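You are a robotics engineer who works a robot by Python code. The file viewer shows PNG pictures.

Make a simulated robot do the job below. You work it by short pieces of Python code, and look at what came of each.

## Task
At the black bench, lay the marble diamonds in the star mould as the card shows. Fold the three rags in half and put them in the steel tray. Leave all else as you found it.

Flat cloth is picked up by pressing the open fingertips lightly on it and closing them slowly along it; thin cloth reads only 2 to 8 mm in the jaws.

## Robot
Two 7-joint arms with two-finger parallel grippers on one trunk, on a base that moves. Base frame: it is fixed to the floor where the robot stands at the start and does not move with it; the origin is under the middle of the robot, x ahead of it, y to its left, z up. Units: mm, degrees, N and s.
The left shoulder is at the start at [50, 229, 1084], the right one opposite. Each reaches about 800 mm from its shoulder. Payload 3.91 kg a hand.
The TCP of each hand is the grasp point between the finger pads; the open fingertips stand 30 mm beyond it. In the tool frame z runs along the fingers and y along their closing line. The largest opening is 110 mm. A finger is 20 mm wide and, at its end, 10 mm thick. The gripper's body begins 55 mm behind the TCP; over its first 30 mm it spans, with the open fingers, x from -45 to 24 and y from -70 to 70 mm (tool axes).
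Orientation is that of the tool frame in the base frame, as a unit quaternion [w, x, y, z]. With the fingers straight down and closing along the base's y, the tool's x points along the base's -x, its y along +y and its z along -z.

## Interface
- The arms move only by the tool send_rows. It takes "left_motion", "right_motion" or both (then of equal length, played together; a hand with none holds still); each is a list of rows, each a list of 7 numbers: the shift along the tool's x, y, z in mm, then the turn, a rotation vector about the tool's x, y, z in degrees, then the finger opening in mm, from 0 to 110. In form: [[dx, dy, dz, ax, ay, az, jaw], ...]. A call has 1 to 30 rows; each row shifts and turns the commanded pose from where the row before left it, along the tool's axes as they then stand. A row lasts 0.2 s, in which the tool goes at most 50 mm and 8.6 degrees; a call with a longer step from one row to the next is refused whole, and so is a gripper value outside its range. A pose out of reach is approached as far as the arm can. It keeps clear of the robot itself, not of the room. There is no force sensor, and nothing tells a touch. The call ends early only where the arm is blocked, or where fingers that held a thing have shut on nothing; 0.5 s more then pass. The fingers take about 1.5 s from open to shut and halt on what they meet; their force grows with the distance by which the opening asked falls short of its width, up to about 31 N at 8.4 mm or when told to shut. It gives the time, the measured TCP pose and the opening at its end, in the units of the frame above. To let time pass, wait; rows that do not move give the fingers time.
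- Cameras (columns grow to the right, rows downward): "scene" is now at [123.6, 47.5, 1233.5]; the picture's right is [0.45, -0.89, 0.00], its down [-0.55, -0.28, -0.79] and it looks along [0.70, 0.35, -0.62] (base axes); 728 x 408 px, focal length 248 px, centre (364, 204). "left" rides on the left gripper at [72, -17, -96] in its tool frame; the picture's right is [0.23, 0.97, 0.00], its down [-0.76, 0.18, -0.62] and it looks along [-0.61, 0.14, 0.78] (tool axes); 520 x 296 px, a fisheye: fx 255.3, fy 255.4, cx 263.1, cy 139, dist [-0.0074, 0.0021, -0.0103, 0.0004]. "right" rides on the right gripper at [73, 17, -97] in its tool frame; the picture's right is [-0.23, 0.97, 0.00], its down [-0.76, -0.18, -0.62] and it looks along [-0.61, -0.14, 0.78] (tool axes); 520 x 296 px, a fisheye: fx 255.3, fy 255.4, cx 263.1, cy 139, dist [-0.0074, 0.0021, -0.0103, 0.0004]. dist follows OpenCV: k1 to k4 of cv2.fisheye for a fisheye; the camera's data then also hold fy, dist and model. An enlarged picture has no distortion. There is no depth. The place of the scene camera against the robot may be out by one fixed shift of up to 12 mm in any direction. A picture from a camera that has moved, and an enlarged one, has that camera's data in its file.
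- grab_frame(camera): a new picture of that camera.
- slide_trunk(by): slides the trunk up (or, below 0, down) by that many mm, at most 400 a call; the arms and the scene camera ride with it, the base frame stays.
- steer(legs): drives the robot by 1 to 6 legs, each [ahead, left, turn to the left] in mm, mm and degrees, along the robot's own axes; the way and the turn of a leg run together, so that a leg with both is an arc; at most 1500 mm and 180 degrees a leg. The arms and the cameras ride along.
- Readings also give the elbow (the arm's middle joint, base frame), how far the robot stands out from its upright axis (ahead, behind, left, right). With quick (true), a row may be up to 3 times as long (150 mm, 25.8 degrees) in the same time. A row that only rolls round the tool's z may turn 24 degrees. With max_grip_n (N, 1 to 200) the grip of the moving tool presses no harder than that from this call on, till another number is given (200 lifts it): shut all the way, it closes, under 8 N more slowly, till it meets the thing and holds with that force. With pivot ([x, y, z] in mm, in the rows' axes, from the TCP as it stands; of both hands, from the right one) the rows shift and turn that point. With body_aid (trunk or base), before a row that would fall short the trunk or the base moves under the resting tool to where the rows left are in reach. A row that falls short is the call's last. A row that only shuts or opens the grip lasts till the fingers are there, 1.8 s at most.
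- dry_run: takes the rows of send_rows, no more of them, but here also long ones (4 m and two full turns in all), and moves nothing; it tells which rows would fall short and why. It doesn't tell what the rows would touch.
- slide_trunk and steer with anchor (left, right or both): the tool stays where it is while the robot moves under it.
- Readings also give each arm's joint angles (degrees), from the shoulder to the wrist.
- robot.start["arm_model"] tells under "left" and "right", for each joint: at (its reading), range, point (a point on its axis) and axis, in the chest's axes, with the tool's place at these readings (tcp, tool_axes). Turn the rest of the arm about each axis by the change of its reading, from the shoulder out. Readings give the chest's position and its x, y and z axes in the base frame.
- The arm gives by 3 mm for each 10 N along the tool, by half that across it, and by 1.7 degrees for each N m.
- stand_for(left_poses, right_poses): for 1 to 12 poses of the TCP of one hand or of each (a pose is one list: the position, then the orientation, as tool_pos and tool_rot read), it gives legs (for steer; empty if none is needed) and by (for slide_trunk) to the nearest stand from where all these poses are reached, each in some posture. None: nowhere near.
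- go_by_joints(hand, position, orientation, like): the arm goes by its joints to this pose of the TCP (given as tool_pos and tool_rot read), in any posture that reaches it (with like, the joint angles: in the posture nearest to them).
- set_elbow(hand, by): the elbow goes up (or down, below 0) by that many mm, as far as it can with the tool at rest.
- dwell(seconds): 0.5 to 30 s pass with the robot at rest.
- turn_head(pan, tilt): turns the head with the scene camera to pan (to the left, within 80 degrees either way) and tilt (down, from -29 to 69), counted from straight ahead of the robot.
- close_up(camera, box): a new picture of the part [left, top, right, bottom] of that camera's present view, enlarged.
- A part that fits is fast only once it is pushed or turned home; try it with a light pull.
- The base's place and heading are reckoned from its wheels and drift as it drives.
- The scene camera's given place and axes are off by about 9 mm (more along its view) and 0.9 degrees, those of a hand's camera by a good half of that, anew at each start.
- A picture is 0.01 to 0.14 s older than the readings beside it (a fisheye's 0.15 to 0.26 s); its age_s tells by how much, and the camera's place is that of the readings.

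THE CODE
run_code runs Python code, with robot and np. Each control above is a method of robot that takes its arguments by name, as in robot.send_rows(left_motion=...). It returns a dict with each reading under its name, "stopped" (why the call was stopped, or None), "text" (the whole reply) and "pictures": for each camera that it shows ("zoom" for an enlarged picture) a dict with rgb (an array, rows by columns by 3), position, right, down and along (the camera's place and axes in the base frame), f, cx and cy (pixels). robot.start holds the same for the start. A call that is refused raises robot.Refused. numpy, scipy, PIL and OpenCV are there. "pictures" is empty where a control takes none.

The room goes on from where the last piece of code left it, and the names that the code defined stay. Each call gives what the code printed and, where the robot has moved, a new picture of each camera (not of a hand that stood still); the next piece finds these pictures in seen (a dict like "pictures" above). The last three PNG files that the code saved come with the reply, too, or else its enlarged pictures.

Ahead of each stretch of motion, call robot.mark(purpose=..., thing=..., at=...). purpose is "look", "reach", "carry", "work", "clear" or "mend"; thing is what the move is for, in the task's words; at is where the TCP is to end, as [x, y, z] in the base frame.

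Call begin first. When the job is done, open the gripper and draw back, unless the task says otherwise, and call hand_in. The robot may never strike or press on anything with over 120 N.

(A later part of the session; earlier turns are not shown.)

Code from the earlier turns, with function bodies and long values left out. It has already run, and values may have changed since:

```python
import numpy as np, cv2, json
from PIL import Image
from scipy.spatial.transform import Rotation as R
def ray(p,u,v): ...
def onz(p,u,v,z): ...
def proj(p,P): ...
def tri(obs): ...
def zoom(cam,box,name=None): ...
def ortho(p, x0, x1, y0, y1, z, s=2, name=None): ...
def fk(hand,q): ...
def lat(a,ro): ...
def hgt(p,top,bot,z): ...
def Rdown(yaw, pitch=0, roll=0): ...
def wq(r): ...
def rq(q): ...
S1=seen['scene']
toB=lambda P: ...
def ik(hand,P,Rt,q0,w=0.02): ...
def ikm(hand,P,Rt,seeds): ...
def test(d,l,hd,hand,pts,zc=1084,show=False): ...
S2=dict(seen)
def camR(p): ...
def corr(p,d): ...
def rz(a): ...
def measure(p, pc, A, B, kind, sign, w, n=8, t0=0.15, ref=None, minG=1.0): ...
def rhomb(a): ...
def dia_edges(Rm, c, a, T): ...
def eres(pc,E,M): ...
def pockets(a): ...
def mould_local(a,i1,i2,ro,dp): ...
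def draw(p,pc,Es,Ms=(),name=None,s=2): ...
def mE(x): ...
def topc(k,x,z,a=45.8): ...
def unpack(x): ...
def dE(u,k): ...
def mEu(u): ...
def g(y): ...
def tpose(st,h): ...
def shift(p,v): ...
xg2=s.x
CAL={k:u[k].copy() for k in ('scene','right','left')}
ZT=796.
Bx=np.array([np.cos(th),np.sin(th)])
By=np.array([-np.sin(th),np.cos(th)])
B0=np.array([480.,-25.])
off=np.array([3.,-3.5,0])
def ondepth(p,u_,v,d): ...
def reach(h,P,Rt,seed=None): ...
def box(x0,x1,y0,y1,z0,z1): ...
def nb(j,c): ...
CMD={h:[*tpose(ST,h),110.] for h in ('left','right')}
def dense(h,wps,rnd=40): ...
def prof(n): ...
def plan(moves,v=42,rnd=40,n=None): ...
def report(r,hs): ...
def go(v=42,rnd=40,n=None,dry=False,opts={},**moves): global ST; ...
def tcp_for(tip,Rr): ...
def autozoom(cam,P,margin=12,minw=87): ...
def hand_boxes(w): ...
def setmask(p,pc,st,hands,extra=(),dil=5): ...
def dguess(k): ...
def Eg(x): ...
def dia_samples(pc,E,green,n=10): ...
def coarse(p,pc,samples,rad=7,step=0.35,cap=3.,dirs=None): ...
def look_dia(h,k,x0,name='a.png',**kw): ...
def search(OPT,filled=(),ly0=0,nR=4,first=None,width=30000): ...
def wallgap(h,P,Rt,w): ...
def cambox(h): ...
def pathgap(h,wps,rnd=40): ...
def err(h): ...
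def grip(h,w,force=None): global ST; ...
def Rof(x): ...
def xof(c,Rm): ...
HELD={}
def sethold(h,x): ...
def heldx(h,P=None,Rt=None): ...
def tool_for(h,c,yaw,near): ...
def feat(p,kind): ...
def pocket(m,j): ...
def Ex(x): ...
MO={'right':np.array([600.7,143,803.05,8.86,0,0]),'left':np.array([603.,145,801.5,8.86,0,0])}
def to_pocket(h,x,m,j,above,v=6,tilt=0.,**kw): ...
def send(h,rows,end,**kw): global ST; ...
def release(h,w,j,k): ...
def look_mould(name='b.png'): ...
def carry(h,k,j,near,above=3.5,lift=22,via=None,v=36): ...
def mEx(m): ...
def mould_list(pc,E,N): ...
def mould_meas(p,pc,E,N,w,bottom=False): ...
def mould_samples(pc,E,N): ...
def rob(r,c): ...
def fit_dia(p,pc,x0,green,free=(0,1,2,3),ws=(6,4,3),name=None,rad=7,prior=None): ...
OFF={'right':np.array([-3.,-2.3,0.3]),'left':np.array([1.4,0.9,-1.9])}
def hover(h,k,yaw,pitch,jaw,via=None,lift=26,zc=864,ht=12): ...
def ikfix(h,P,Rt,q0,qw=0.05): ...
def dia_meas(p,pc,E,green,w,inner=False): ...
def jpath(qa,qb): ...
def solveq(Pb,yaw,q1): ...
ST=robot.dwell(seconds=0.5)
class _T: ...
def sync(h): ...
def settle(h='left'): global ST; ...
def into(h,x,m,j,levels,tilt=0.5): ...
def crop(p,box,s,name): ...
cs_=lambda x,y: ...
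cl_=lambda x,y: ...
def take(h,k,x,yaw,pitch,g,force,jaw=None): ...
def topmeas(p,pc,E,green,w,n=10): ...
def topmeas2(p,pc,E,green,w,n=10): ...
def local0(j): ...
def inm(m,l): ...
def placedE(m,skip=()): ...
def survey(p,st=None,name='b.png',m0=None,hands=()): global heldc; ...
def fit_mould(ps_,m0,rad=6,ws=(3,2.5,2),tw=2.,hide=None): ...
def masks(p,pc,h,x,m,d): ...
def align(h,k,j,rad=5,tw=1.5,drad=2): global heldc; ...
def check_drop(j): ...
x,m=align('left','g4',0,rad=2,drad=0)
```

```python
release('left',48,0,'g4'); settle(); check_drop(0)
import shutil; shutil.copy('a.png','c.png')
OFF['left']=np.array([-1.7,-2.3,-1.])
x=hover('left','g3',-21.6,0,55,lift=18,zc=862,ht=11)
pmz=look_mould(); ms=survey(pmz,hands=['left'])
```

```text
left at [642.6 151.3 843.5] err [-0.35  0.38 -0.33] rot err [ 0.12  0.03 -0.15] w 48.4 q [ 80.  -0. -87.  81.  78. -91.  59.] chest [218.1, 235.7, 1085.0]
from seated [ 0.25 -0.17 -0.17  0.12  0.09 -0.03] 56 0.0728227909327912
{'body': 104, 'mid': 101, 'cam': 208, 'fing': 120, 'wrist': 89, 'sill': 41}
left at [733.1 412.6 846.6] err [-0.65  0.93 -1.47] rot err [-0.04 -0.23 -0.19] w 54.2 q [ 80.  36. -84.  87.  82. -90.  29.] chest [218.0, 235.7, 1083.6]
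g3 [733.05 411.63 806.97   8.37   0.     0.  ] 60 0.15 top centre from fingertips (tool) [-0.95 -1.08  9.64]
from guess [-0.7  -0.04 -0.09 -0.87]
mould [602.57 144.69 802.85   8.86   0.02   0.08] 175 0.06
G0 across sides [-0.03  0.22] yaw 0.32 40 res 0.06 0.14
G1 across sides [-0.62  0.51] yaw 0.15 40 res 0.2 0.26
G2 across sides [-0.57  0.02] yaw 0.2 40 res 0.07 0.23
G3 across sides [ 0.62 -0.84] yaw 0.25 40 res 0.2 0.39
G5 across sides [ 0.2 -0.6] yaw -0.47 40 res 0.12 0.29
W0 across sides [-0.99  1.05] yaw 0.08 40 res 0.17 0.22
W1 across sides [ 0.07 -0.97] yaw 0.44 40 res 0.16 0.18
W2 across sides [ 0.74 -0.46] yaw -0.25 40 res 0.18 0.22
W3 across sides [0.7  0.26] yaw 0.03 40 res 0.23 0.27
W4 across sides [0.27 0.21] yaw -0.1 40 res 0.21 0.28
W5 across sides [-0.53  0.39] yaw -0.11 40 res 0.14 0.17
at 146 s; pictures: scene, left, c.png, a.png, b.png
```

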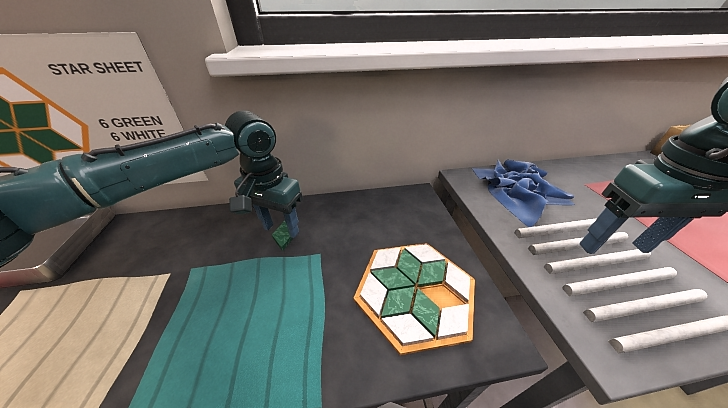

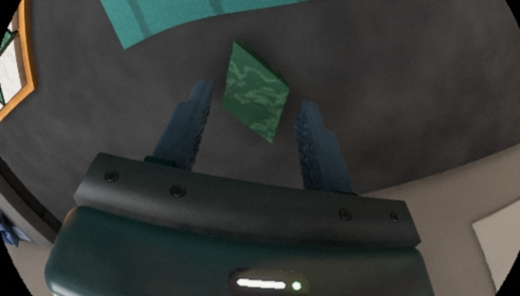

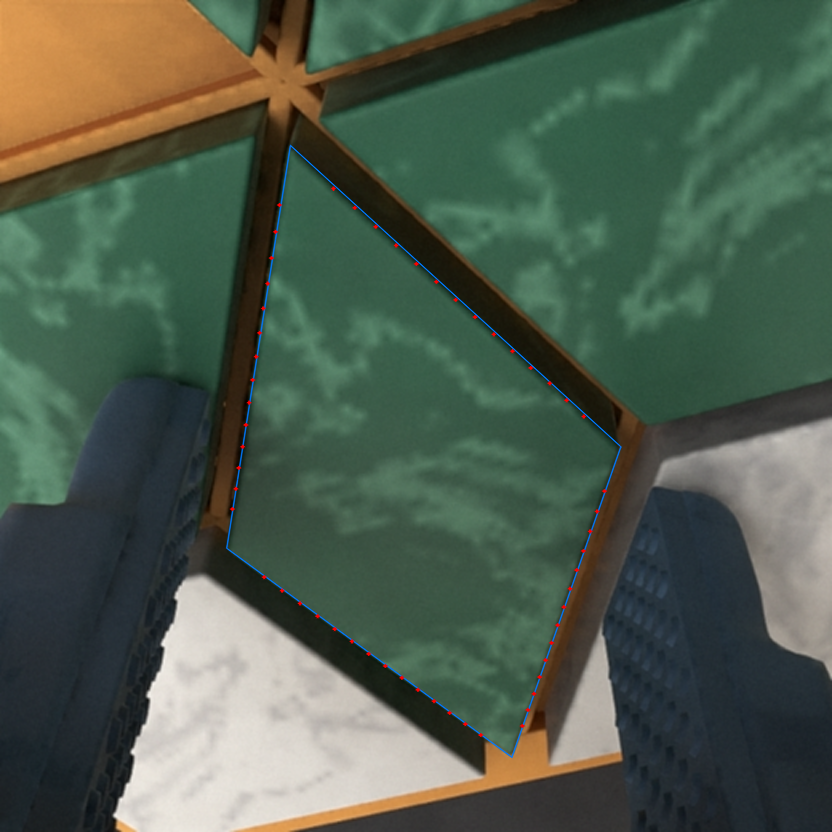

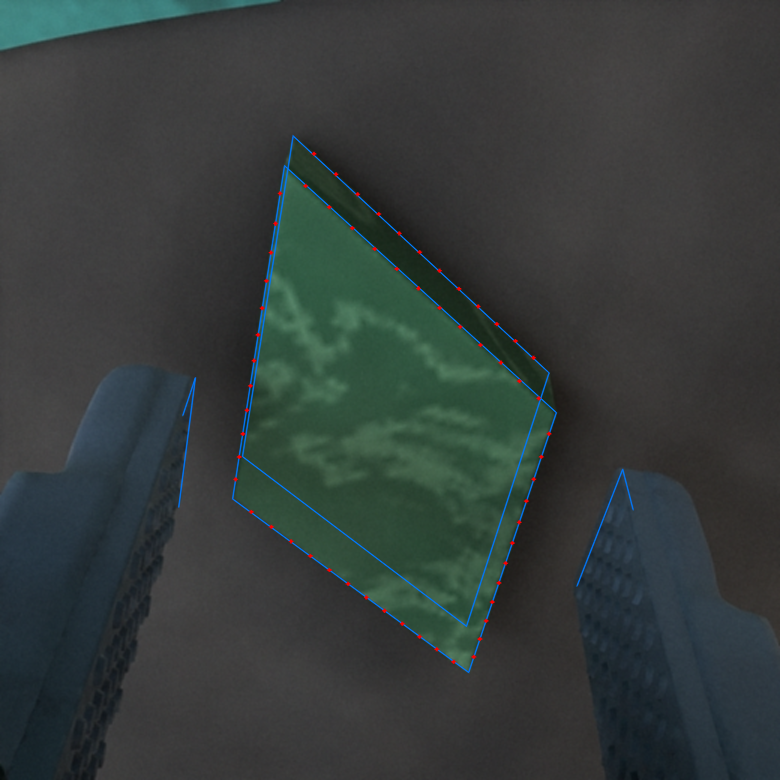

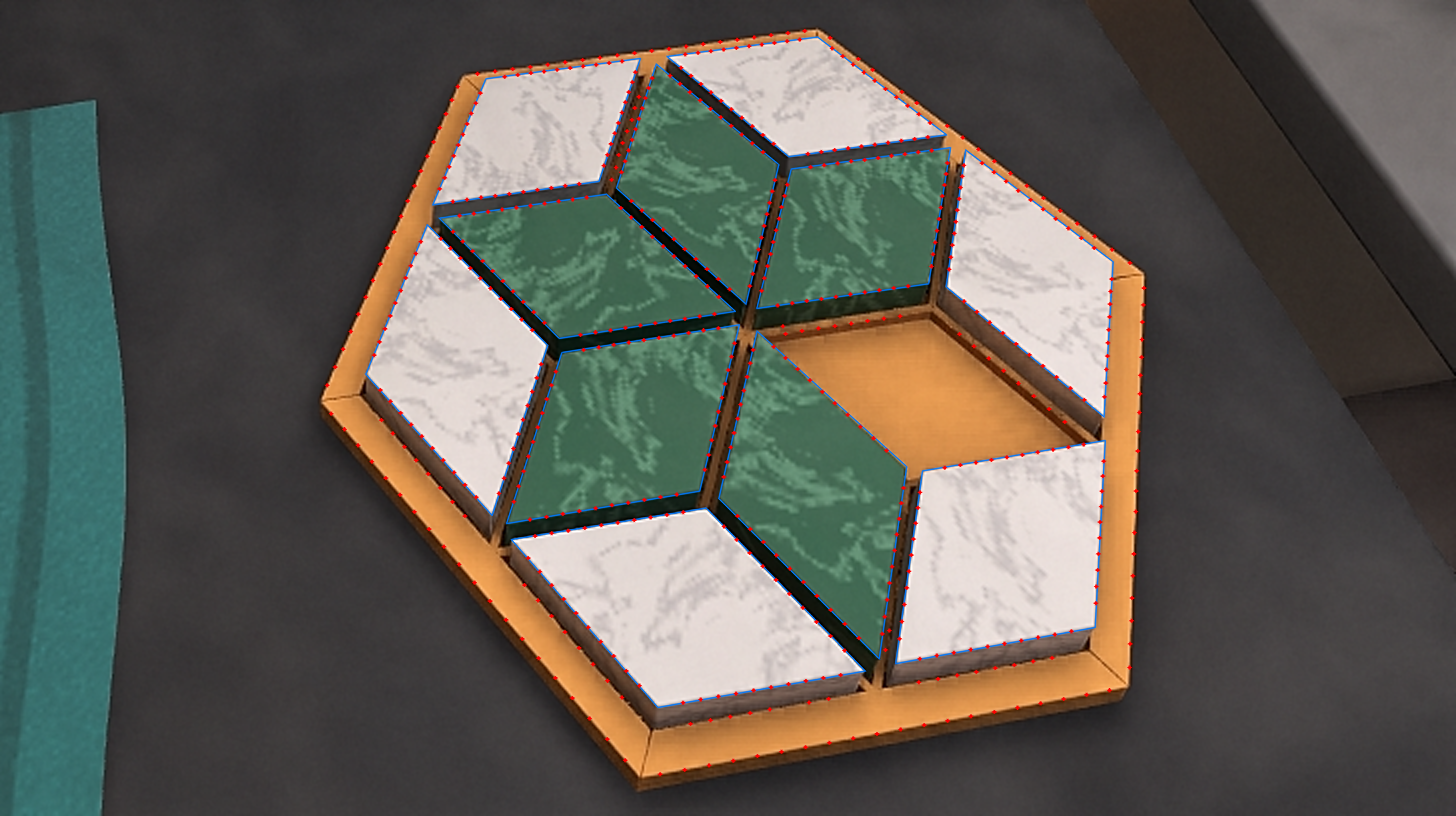

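```python
x=take('left','g3',x,x[3]-30,0,2.4,20)
assert 38<ST['left_width']<42 and HELD['left'][0][2]-30<-1.7
MO['left']=np.array([598.,144.6,803.3,8.0,0,0])
carry('left','g3',4,39,above=6,v=36)
print(ST['left_width'])
H0=HELD['left']
x,m=align('left','g3',4,rad=5)
```

```text
left at [733.9 410.8 834.7] err [-0.52  0.52 -1.33] rot err [-0.06 -0.34  0.08] w 54.2 q [ 79.  35. -84.  86.  81. -89.  29.] chest [218.0, 235.7, 1083.6]
left at [733.8 410.7 834.6] err [-0.62  0.42 -1.43] rot err [-0.06 -0.34  0.08] w 40.2 q [ 79.  35. -84.  86.  81. -89.  29.] chest [218.0, 235.7, 1083.6]
g3 [732.82 411.01 807.03   8.67   0.     0.  ] 46 0.24 top centre from fingertips (tool) [ 0.53 -0.53 -2.57]
{'body': 104, 'mid': 101, 'cam': 207, 'fing': 125, 'wrist': 89, 'sill': 41}
left at [580.4 104.  847.8] err [-0.69  0.63 -1.  ] rot err [ 0.08 -0.07 -0.07] w 40.2 q [ 77.  -8. -86.  84.  76. -95. 129.] chest [218.0, 235.7, 1083.7]
40.2
held change [-0.16  0.38 -0.17 -0.03 -0.01  0.81] 47 0.11
 in tool [ 0.42 -0.13 -2.39]
mould [598.56 145.5  804.6    7.92   0.56  -0.38] [200, 55] 0.28
bottom centre from pocket (mould axes) [-0.6   0.97  3.93] across sides [-1.12  0.63] yaw off -0.09 tilt off [-0.55  1.09]
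at 151 s; pictures: scene, left, a.png
```

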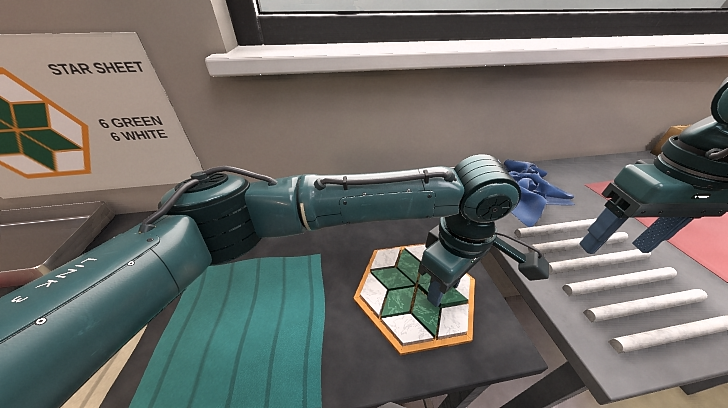

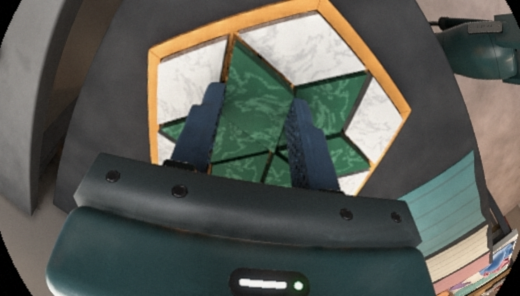

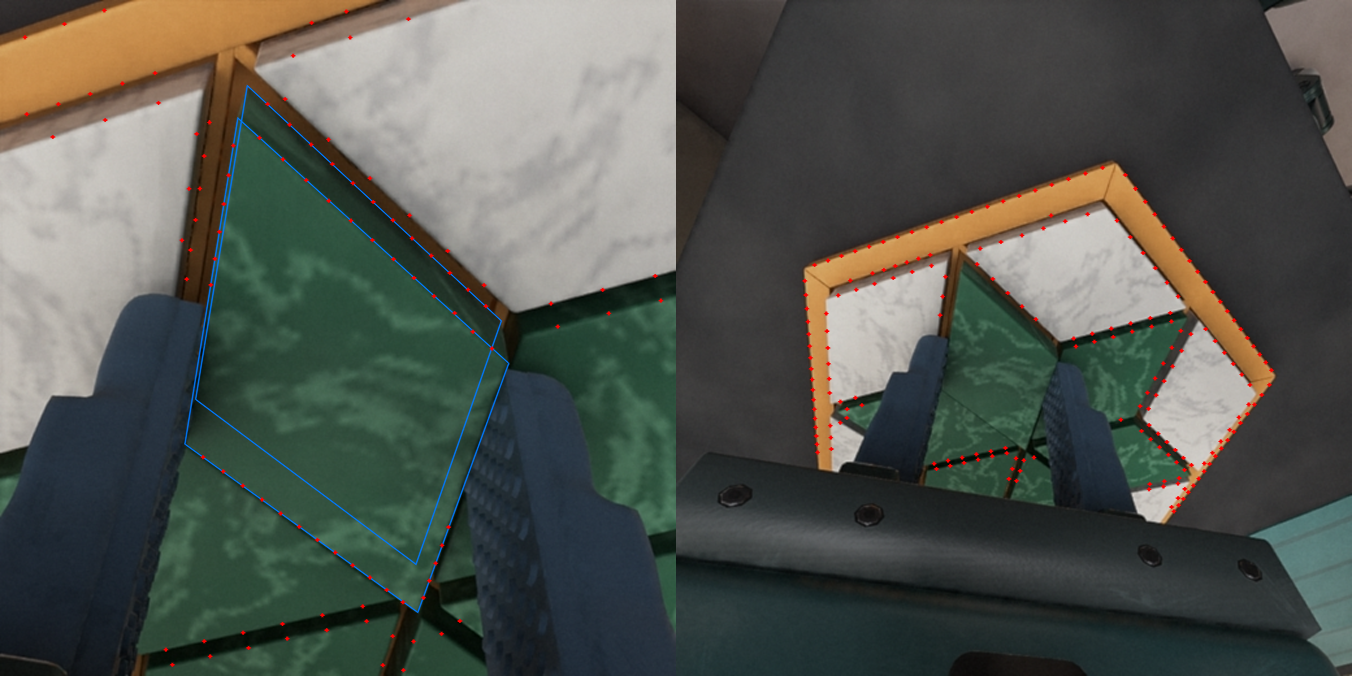

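```python
into('left',x,m,4,[3.0,1.8,0.8,0.0],tilt=0.6); settle()
x,m=align('left','g3',4,rad=2,drad=0)
```

```text
left at [580.9 103.2 844.1] err [-0.49  0.89 -0.78] rot err [-0.32  0.08 -0.16] w 40.2 q [ 77.  -8. -86.  84.  76. -95. 129.] chest [218.0, 235.7, 1083.7]
held change [0. 0. 0. 0. 0. 0.] 0 0
 in tool [ 0.42 -0.13 -2.39]
mould [598.49 145.38 804.68   7.94   0.56  -0.33] [194, 58] 0.29
bottom centre from pocket (mould axes) [ 0.25 -0.1   0.07] across sides [ 0.22 -0.25] yaw off -0.1 tilt off [-0.52  0.55]
at 153 s; pictures: scene, left, a.png
```

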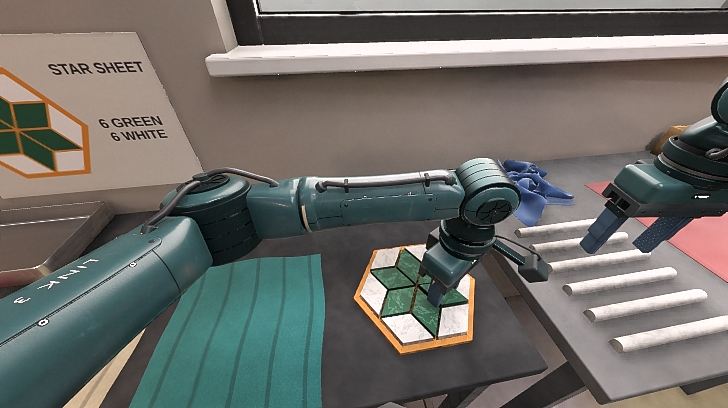

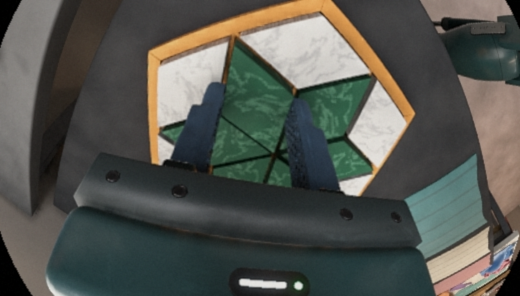

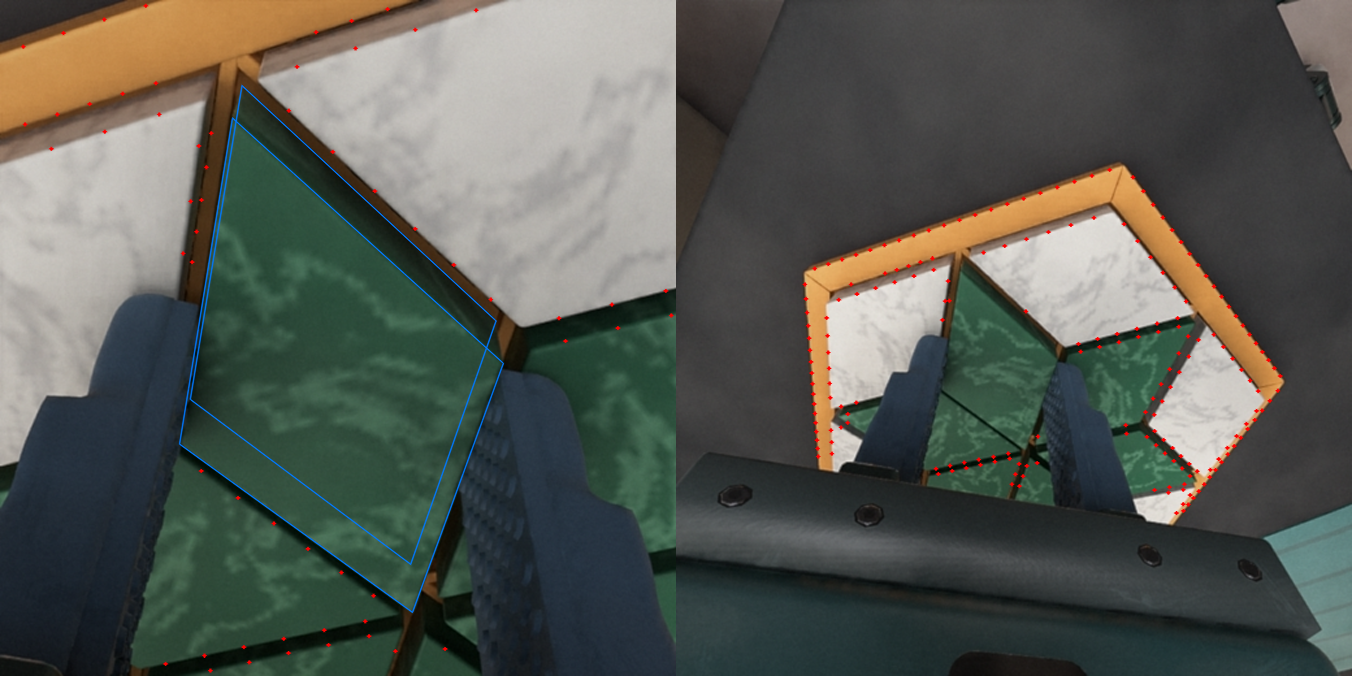

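```python
release('left',48,4,'g3'); settle(); check_drop(4)
zT=zoom('scene',[120,240,340,408],'b.png')
```

```text
left at [580.9 103.2 844.1] err [-0.49  0.89 -0.78] rot err [-0.21  0.12 -0.15] w 48.4 q [ 77.  -8. -86.  84.  76. -95. 129.] chest [218.0, 235.7, 1083.7]
from seated [ 0.65  0.07 -0.55  0.31  0.09 -0.12] 56 0.06483302578063665
at 154 s; pictures: scene, left, a.png, b.png
```

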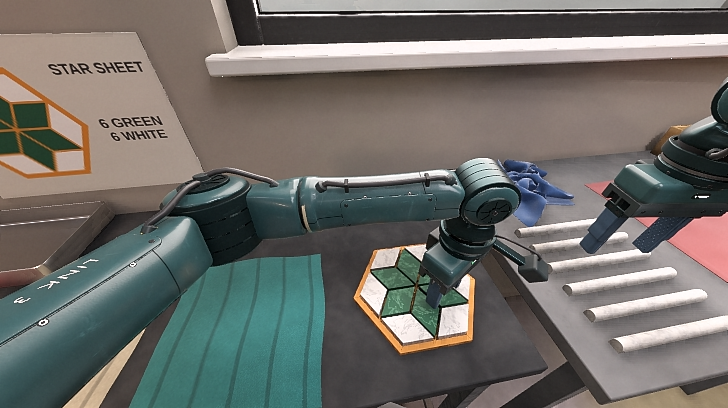

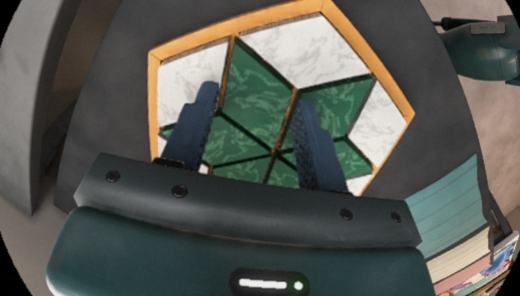

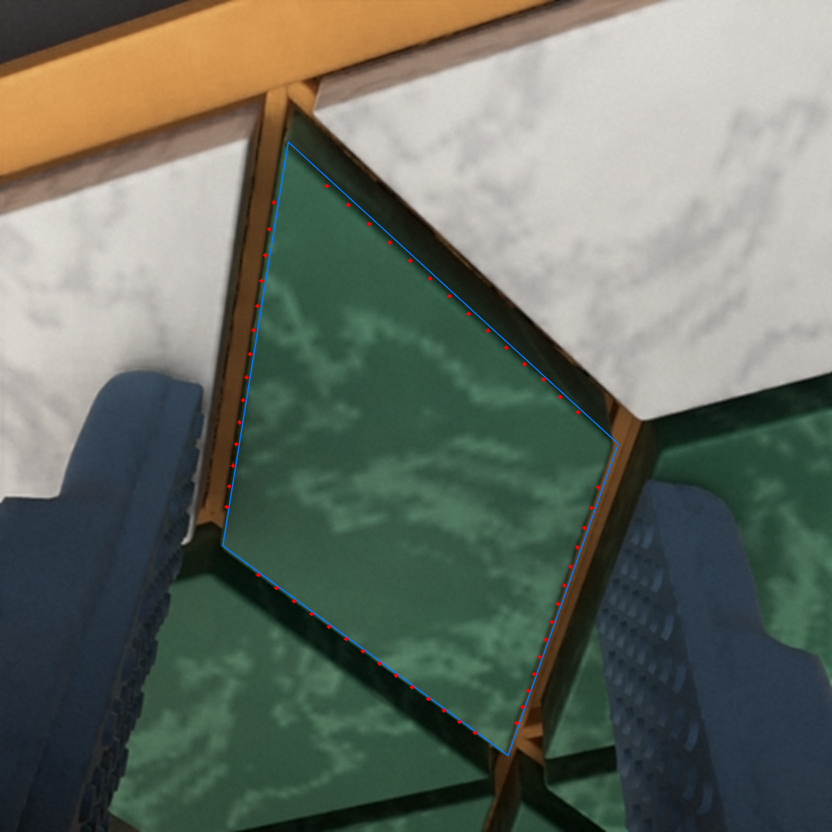

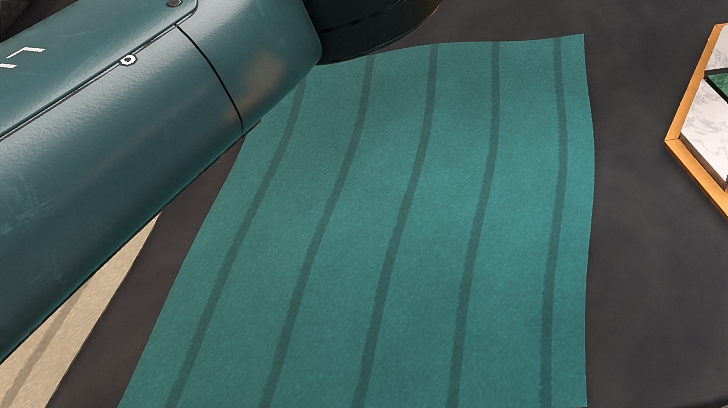

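```python
def fromB(d,l,z=0.): return np.r_[B0+Bx*d+By*l,z]
def orthoB(p,d0,d1,l0,l1,z,s=1.2,grid=50):
    ds=np.arange(d1,d0,-1/s); ls=np.arange(l1,l0,-1/s); D,L=np.meshgrid(ds,ls,indexing='ij')
    W=np.concatenate([B0+D[...,None]*Bx+L[...,None]*By,np.full(D.shape+(1,),z)],-1)
    uv=(proj(p,W)-0.5).astype(np.float32); uv[((W-p['position'])@p['along'])<1]=-10
    im=cv2.remap(p['rgb'],uv[...,0],uv[...,1],cv2.INTER_CUBIC)
    if grid:
        ov=im.copy()
        for d in range(int(np.ceil(d0/grid))*grid,int(d1),grid):
            y=int((d1-d)*s); cv2.line(ov,(0,y),(im.shape[1],y),(255,255,0),1); cv2.putText(im,str(d),(2,y-2),0,0.4,(255,255,0),1); cv2.putText(ov,str(d),(2,y-2),0,0.4,(255,255,0),1)
        for l in range(int(np.ceil(l0/grid))*grid,int(l1),grid):
            x_=int((l1-l)*s); cv2.line(ov,(x_,0),(x_,im.shape[0]),(255,255,0),1); cv2.putText(im,str(l),(x_+2,12),0,0.4,(255,255,0),1); cv2.putText(ov,str(l),(x_+2,12),0,0.4,(255,255,0),1)
        im=cv2.addWeighted(im,0.7,ov,0.3,0)
    return im
Image.fromarray(orthoB(shift(corr(S1,CAL['scene']),off),-20,480,0,1200,ZT+1)).save('a.png')
Image.fromarray(orthoB(shift(corr(S2['left'],CAL['left']),xg2[65:68]),-20,480,0,1200,ZT+1)).save('b.png')
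Image.fromarray(orthoB(corr(S2['scene'],CAL['scene']),-20,480,0,1200,ZT+1)).save('c.png')
```

```text
at 154 s; pictures: a.png, b.png, c.png
```

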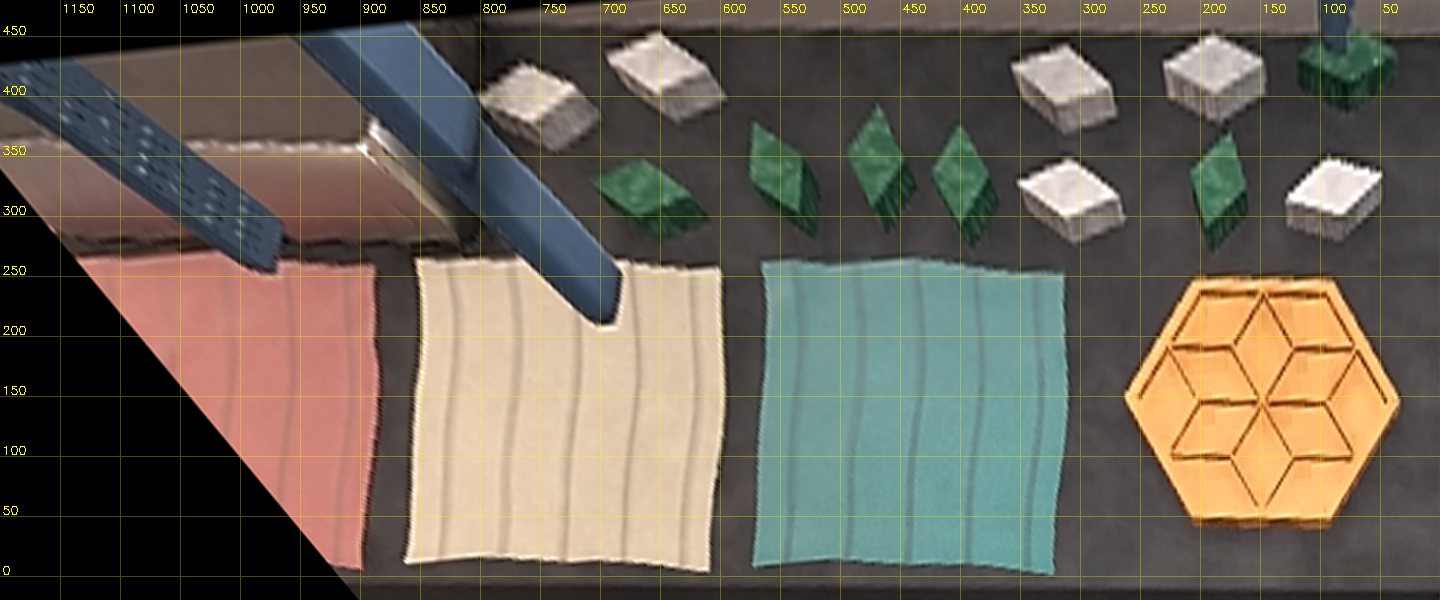

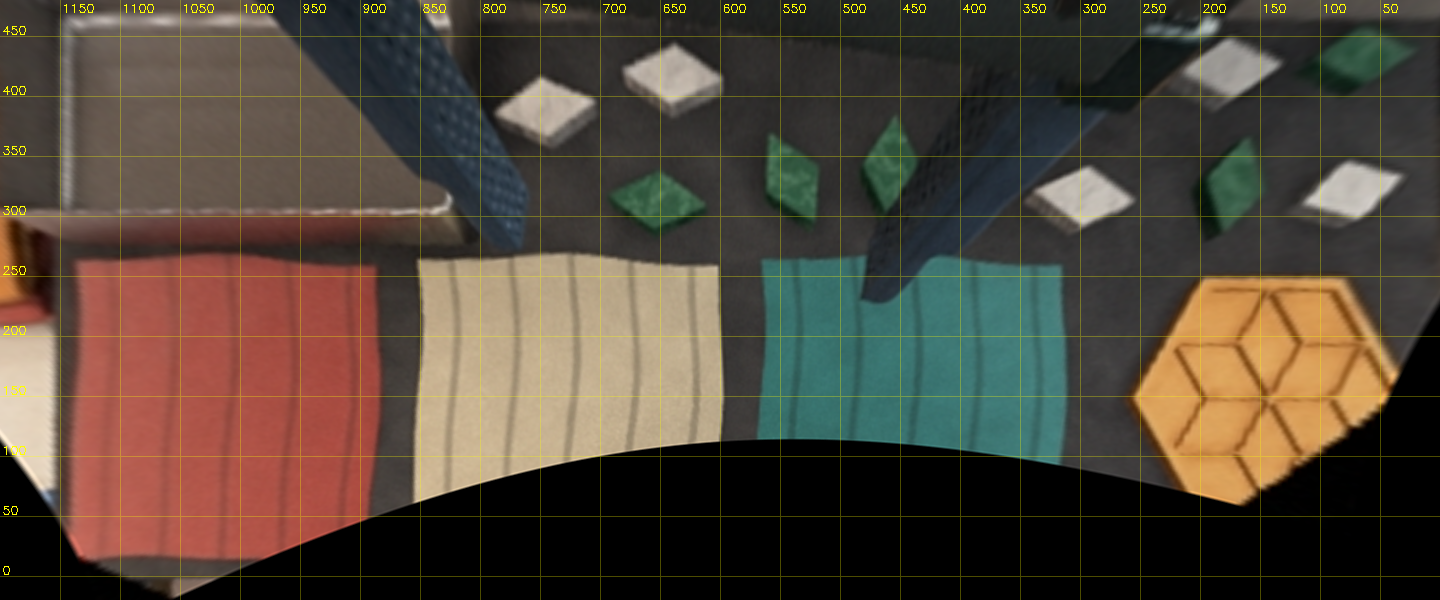

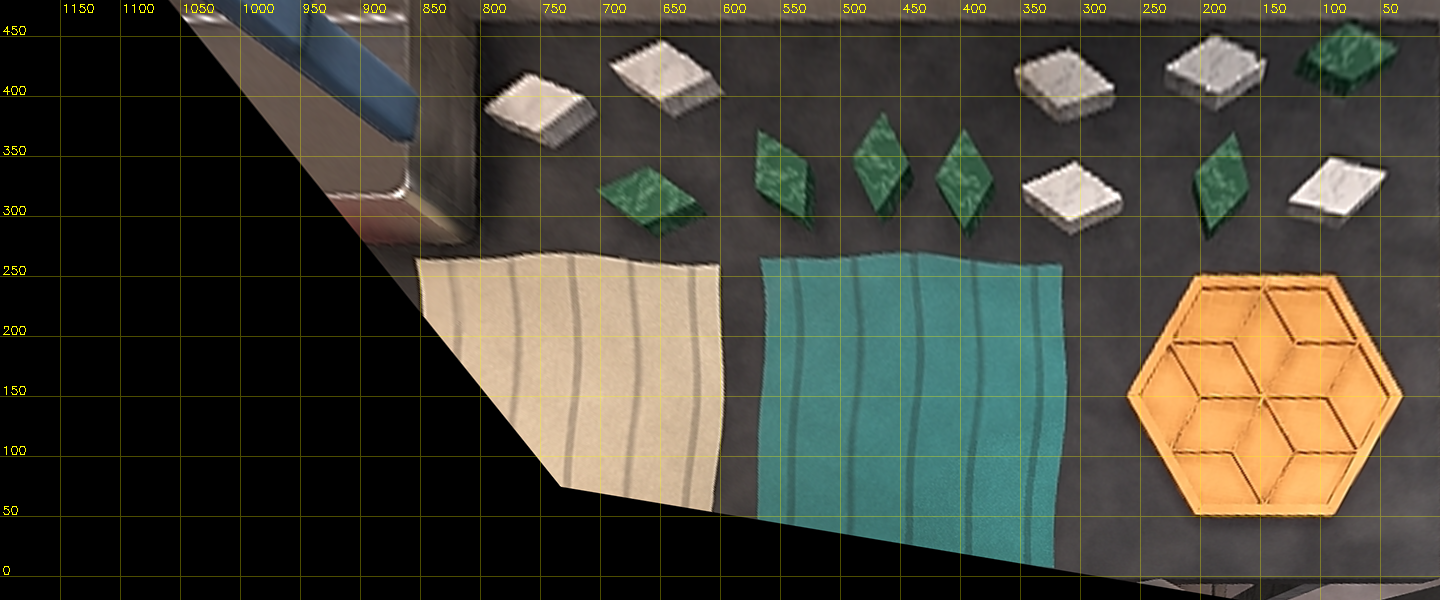

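```python
BY=8.95
def Rrag(h,lean=0,by=None):
    by=BY if by is None else by
    return R.from_rotvec(np.radians(-lean)*np.array([-np.sin(np.radians(by)),np.cos(np.radians(by)),0]))*Rdown(by-90+(-0.8 if h=='left' else 0))
print(Rrag('left',30).apply([0,0,1]))
PL=fromB(141,538,848)+[-2,-1,0]; PR=fromB(135.5,341,848)+[-4,0.5,0]
P0,R0,_=CMD['left']; P1,R1,_=CMD['right']
wl=[(P0+[0,0,40],R0,48),(PL+[10,-60,40],Rrag('left'),50),(PL,Rrag('left'),50)]
wr=[(P1+[0,25,0],R1,70),(PR+[5,-70,45],Rrag('right'),50),(PR,Rrag('right'),50)]
go(left=wl,right=wr,rnd=25,dry=True)
rows,_=plan(dict(left=wl,right=wr),42,25); al,Ll=dense('left',wl,25); ar,Lr=dense('right',wr,25)
def hull(h,P,Rt,j): return np.vstack([b.reshape(-1,3) for b in [box(-45,24,-62,62,-100,-54),cambox(h),box(-60,60,-60,60,-235,-150)]])@Rt.T+P
for t in np.linspace(0,1,11):
    a_,b_=al(t*Ll),ar(t*Lr); print(round(t,1),a_[0].round(),b_[0].round(),round(hull('left',*a_)[:,1].min()-hull('right',*b_)[:,1].max()))
```

```text
[ 0.49  0.08 -0.87]
21 every row is in reach
0.0 [581. 102. 845.] [ 590. -130.  950.] 82
0.1 [579. 123. 885.] [588. -80. 946.] 53
0.2 [575. 166. 885.] [585. -34. 939.] 49
0.3 [570. 208. 886.] [581.  12. 932.] 52
0.4 [566. 251. 886.] [578.  58. 925.] 36
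0.5 [562. 294. 887.] [574. 103. 918.] 15
0.6 [557. 337. 887.] [571. 149. 911.] 2
0.7 [553. 379. 887.] [567. 195. 904.] -3
0.8 [548. 422. 888.] [564. 241. 897.] 0
0.9 [544. 466. 886.] [560. 287. 878.] 7
1.0 [534. 527. 848.] [557. 333. 848.] 22
at 154 s; pictures: scene
```

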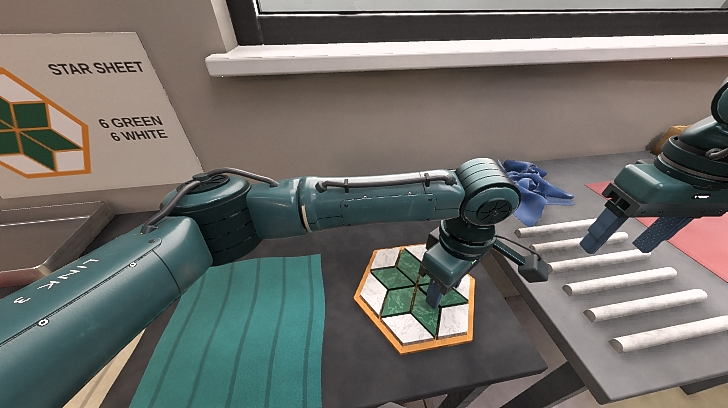

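```python
def go2(wl,wr,dl=0,dr=0,v=42,rnd=25,n=None,dry=False,opts={}):
    global ST
    a,ea=plan(dict(left=wl),v,rnd,n); b,eb=plan(dict(right=wr),v,rnd,n); a=a['left_motion']; b=b['right_motion']
    a=[[0]*6+[CMD['left'][2]]]*dl+a; b=[[0]*6+[CMD['right'][2]]]*dr+b; N=max(len(a),len(b))
    a+=[[0]*6+[a[-1][6]]]*(N-len(a)); b+=[[0]*6+[b[-1][6]]]*(N-len(b))
    if dry: print(N,robot.dry_run(left_motion=a[:30],right_motion=b[:30])['text']); return
    for i in range(0,N,30):
        ST=robot.send_rows(left_motion=a[i:i+30],right_motion=b[i:i+30],**opts)
        if ST['stopped']: break
    CMD.update(ea); CMD.update(eb); report(ST,['left','right'])
    if ST['stopped']:
        for h in CMD: CMD[h]=[*tpose(ST,h),CMD[h][2]]
robot.mark(purpose='reach',thing='teal rag',at=[float(v) for v in PL-[0,0,22]])
go2(wl,wr,dr=3,n=21)
settle('left'); sync('right')
def handviews(d0,d1,l0,l1,z=ZT+1,name='a.png',s=1.6):
    ims=[]
    for h in ('left','right'):
        p=corr(robot.grab_frame(camera=h)['pictures'][h],CAL[h]); im=orthoB(p,d0,d1,l0,l1,z,s=s)
        P,Rt=tpose(ST,h)
        for sg in (1,-1):
            b_=toB(P+Rt@[0,sg*ST[h+'_width']/2,30]); cv2.circle(im,(int((l1-b_[1])*s),int((d1-b_[0])*s)),3,(255,0,0),-1)
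        print(h,'tip centre',toB(P+Rt@[0,0,30]),(P+Rt@[0,0,30])[2]); ims.append(im)
    Image.fromarray(np.hstack(ims)).save(name)
handviews(-20,300,250,620,s=2)
```

```text
left at [533.2 528.6 846.7] err [-0.39  1.21 -1.3 ] rot err [ 0.09 -0.08  0.04] w 48.4 q [ 73.  78. -82. 134.  81. -86. -26.] chest [217.9, 235.8, 1082.8]
right at [556.9 333.9 848.3] err [0.1  0.47 0.3 ] rot err [-0.01  0.16  0.13] w 51.5 q [  96.   -3. -104.   96.  -85.   75.   -2.] chest [217.9, 235.8, 1082.8]
left tip centre [137.66 540.26] 816.4816903238684
right tip centre [131.81 342.49] 818.6437212059586
at 160 s; pictures: scene, right, left, a.png
```

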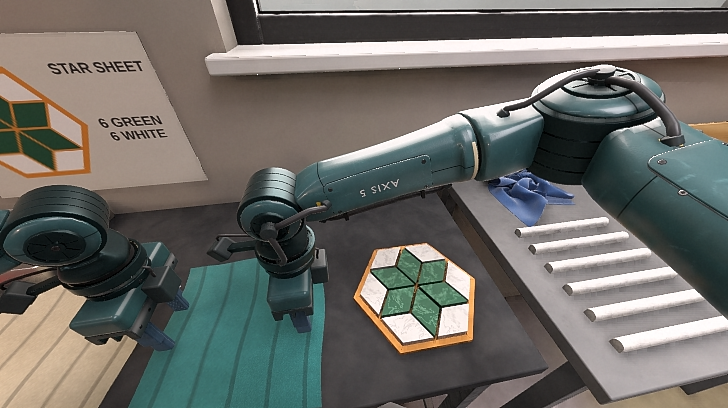

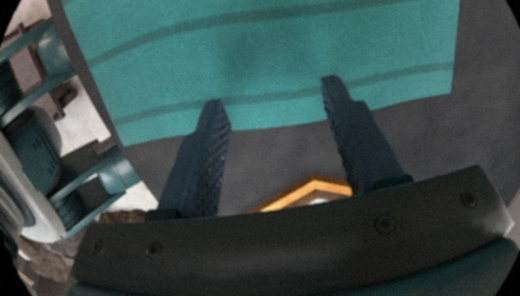

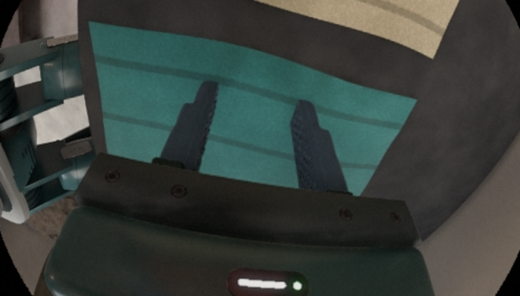

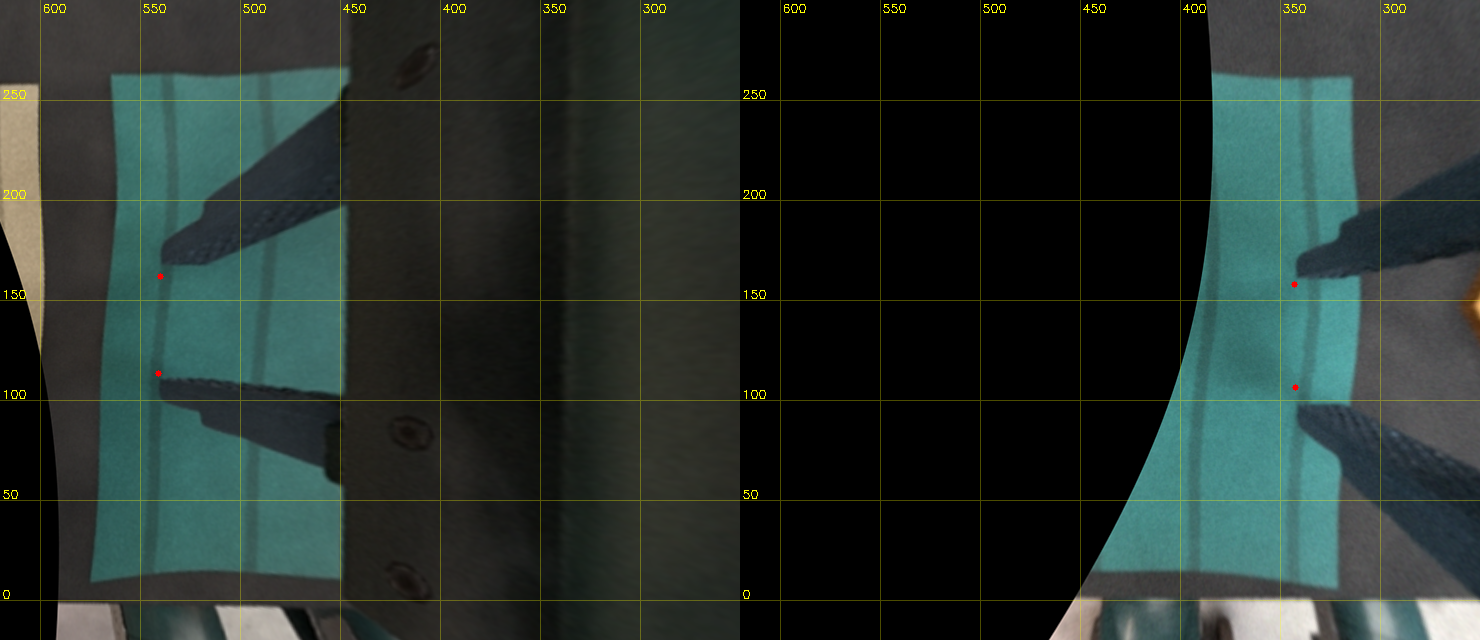

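```python
pmz=look_mould(); ms=survey(pmz)
def mv(h,dd=0,dl=0,dz=0,jaw=None,Rn=None):
    return (CMD[h][0]+np.r_[Bx*dd+By*dl,dz],CMD[h][1] if Rn is None else Rn,CMD[h][2] if jaw is None else jaw)
go2([mv('left',1.5,0,-12,52),mv('left',1.5,0,-20.5,52)],[mv('right',4,-1,-12,52),mv('right',4,-1,-21,52)],v=8,rnd=3,n=6)
ST=robot.dwell(seconds=0.5); report(ST,['left','right'])
```

```text
mould [602.56 144.72 802.96   8.89   0.     0.08] 157 0.04
G0 across sides [-0.03  0.26] yaw 0.25 40 res 0.1 0.18
G1 across sides [-0.66  0.55] yaw 0.07 40 res 0.2 0.31
G2 across sides [-0.6   0.02] yaw 0.2 40 res 0.1 0.27
G3 across sides [0.02 0.24] yaw 0.02 40 res 0.1 0.24
G4 across sides [ 0.89 -0.58] yaw 0.25 40 res 0.22 0.28
G5 across sides [ 0.14 -0.57] yaw -0.46 40 res 0.1 0.21
W0 across sides [-0.99  0.99] yaw 0.1 40 res 0.21 0.27
W1 across sides [ 0.08 -1.  ] yaw 0.34 40 res 0.16 0.21
W2 across sides [ 0.72 -0.46] yaw -0.26 40 res 0.16 0.19
W3 across sides [0.68 0.24] yaw -0.0 40 res 0.24 0.3
W4 across sides [0.23 0.14] yaw -0.09 40 res 0.19 0.26
W5 across sides [-0.53  0.32] yaw -0.14 40 res 0.15 0.19
left at [535.  528.3 828.2] err [-0.07  0.68  0.7 ] rot err [ 0.09 -0.08  0.04] w 51.1 q [ 71.  77. -84. 132.  78. -84. -26.] chest [217.5, 235.6, 1083.0]
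right at [560.5 334.  829. ] err [-0.41  0.94  2.  ] rot err [0.06 0.25 0.29] w 51.5 q [  94.   -3. -106.   94.  -86.   74.   -2.] chest [217.5, 235.6, 1083.0]
left at [535.1 528.3 828.1] err [0.03 0.68 0.6 ] rot err [0.16 0.01 0.04] w 51.1 q [ 71.  77. -84. 132.  78. -84. -26.] chest [217.5, 235.6, 1082.8]
right at [560.5 334.  829. ] err [-0.41  0.94  2.  ] rot err [0.06 0.25 0.29] w 51.5 q [  94.   -3. -106.   94.  -86.   74.   -2.] chest [217.5, 235.6, 1082.8]
at 162 s; pictures: scene, right, left, b.png
```

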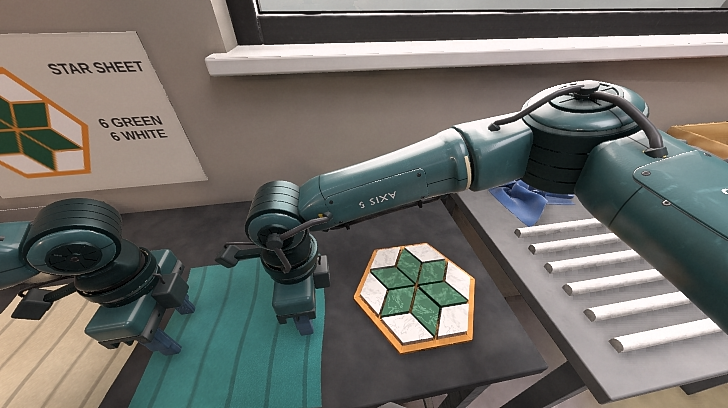

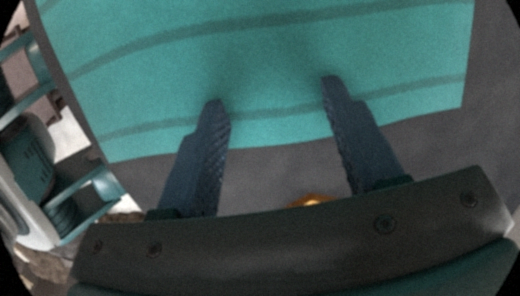

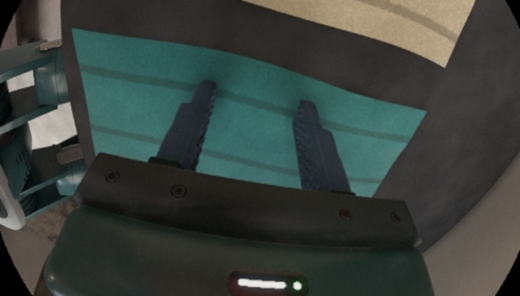

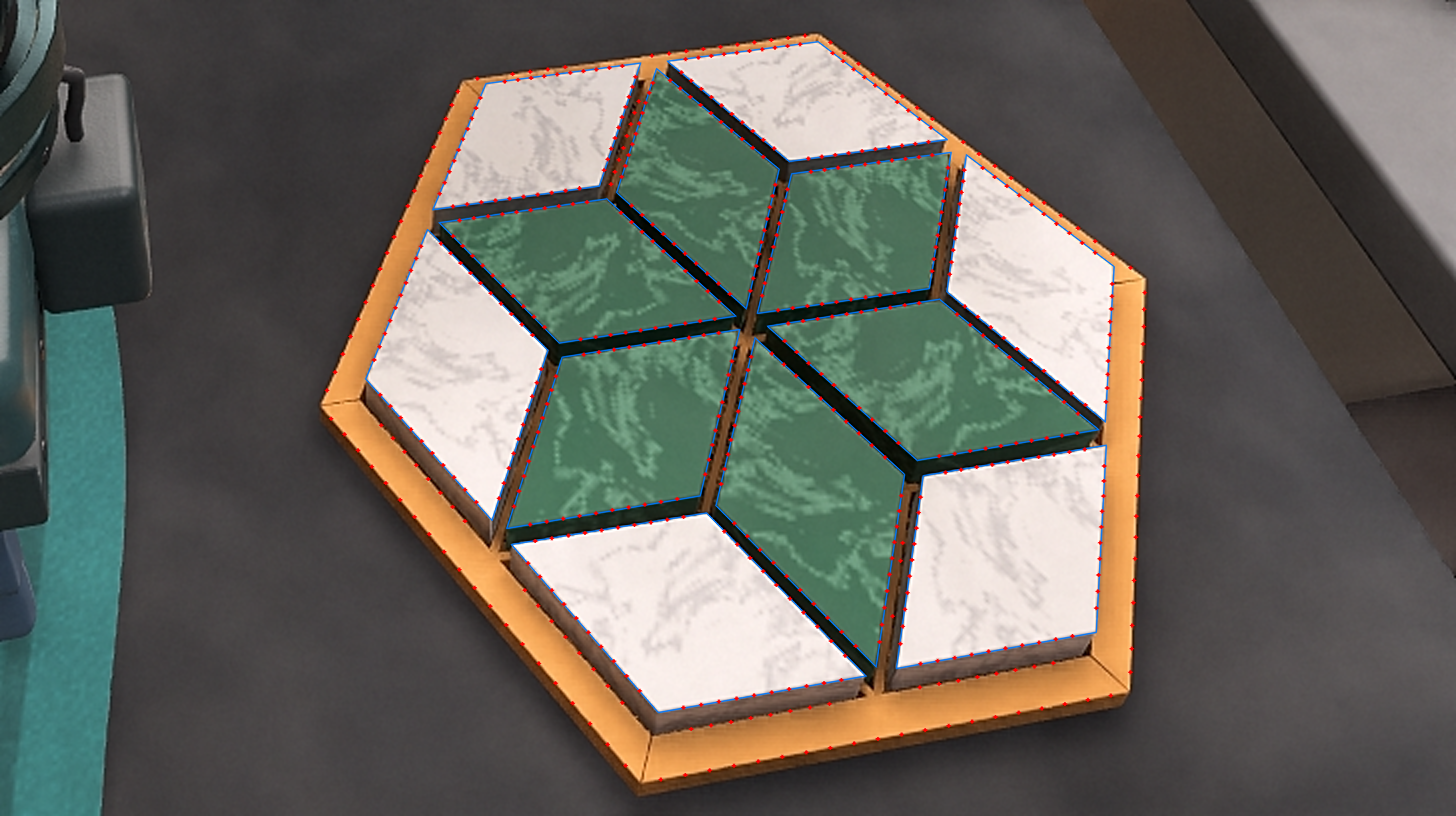

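```python
def pinch():
    global ST
    rows=[[0,0,0,0,0,0,j] for j in (46,40,34,28,22,16,10,0)]
    ST=robot.send_rows(left_motion=rows,right_motion=rows,max_grip_n=30)
    for h in CMD: CMD[h][2]=0
    report(ST,['left','right']); settle('left'); sync('right')
robot.mark(purpose='work',thing='teal rag',at=[float(v) for v in CMD['left'][0]])
pinch()
handviews(-20,300,250,620,s=2)
zT=zoom('scene',[110,250,340,408],'b.png')
```

```text
left at [534.5 528.  828.2] err [-0.57  0.38  0.7 ] rot err [-0.23 -0.26 -0.12] w 2.7 q [ 71.  77. -84. 132.  78. -83. -27.] chest [217.4, 235.6, 1082.8]
right at [559.8 334.3 829.2] err [-1.11  1.24  2.2 ] rot err [-0.03  0.32  0.29] w 3.1 q [  94.   -3. -106.   94.  -86.   74.   -2.] chest [217.4, 235.6, 1082.8]
left tip centre [138.98 539.51] 798.2001444911868
right tip centre [135.4  342.01] 799.022840250383
at 170 s; pictures: scene, right, left, a.png, b.png
```

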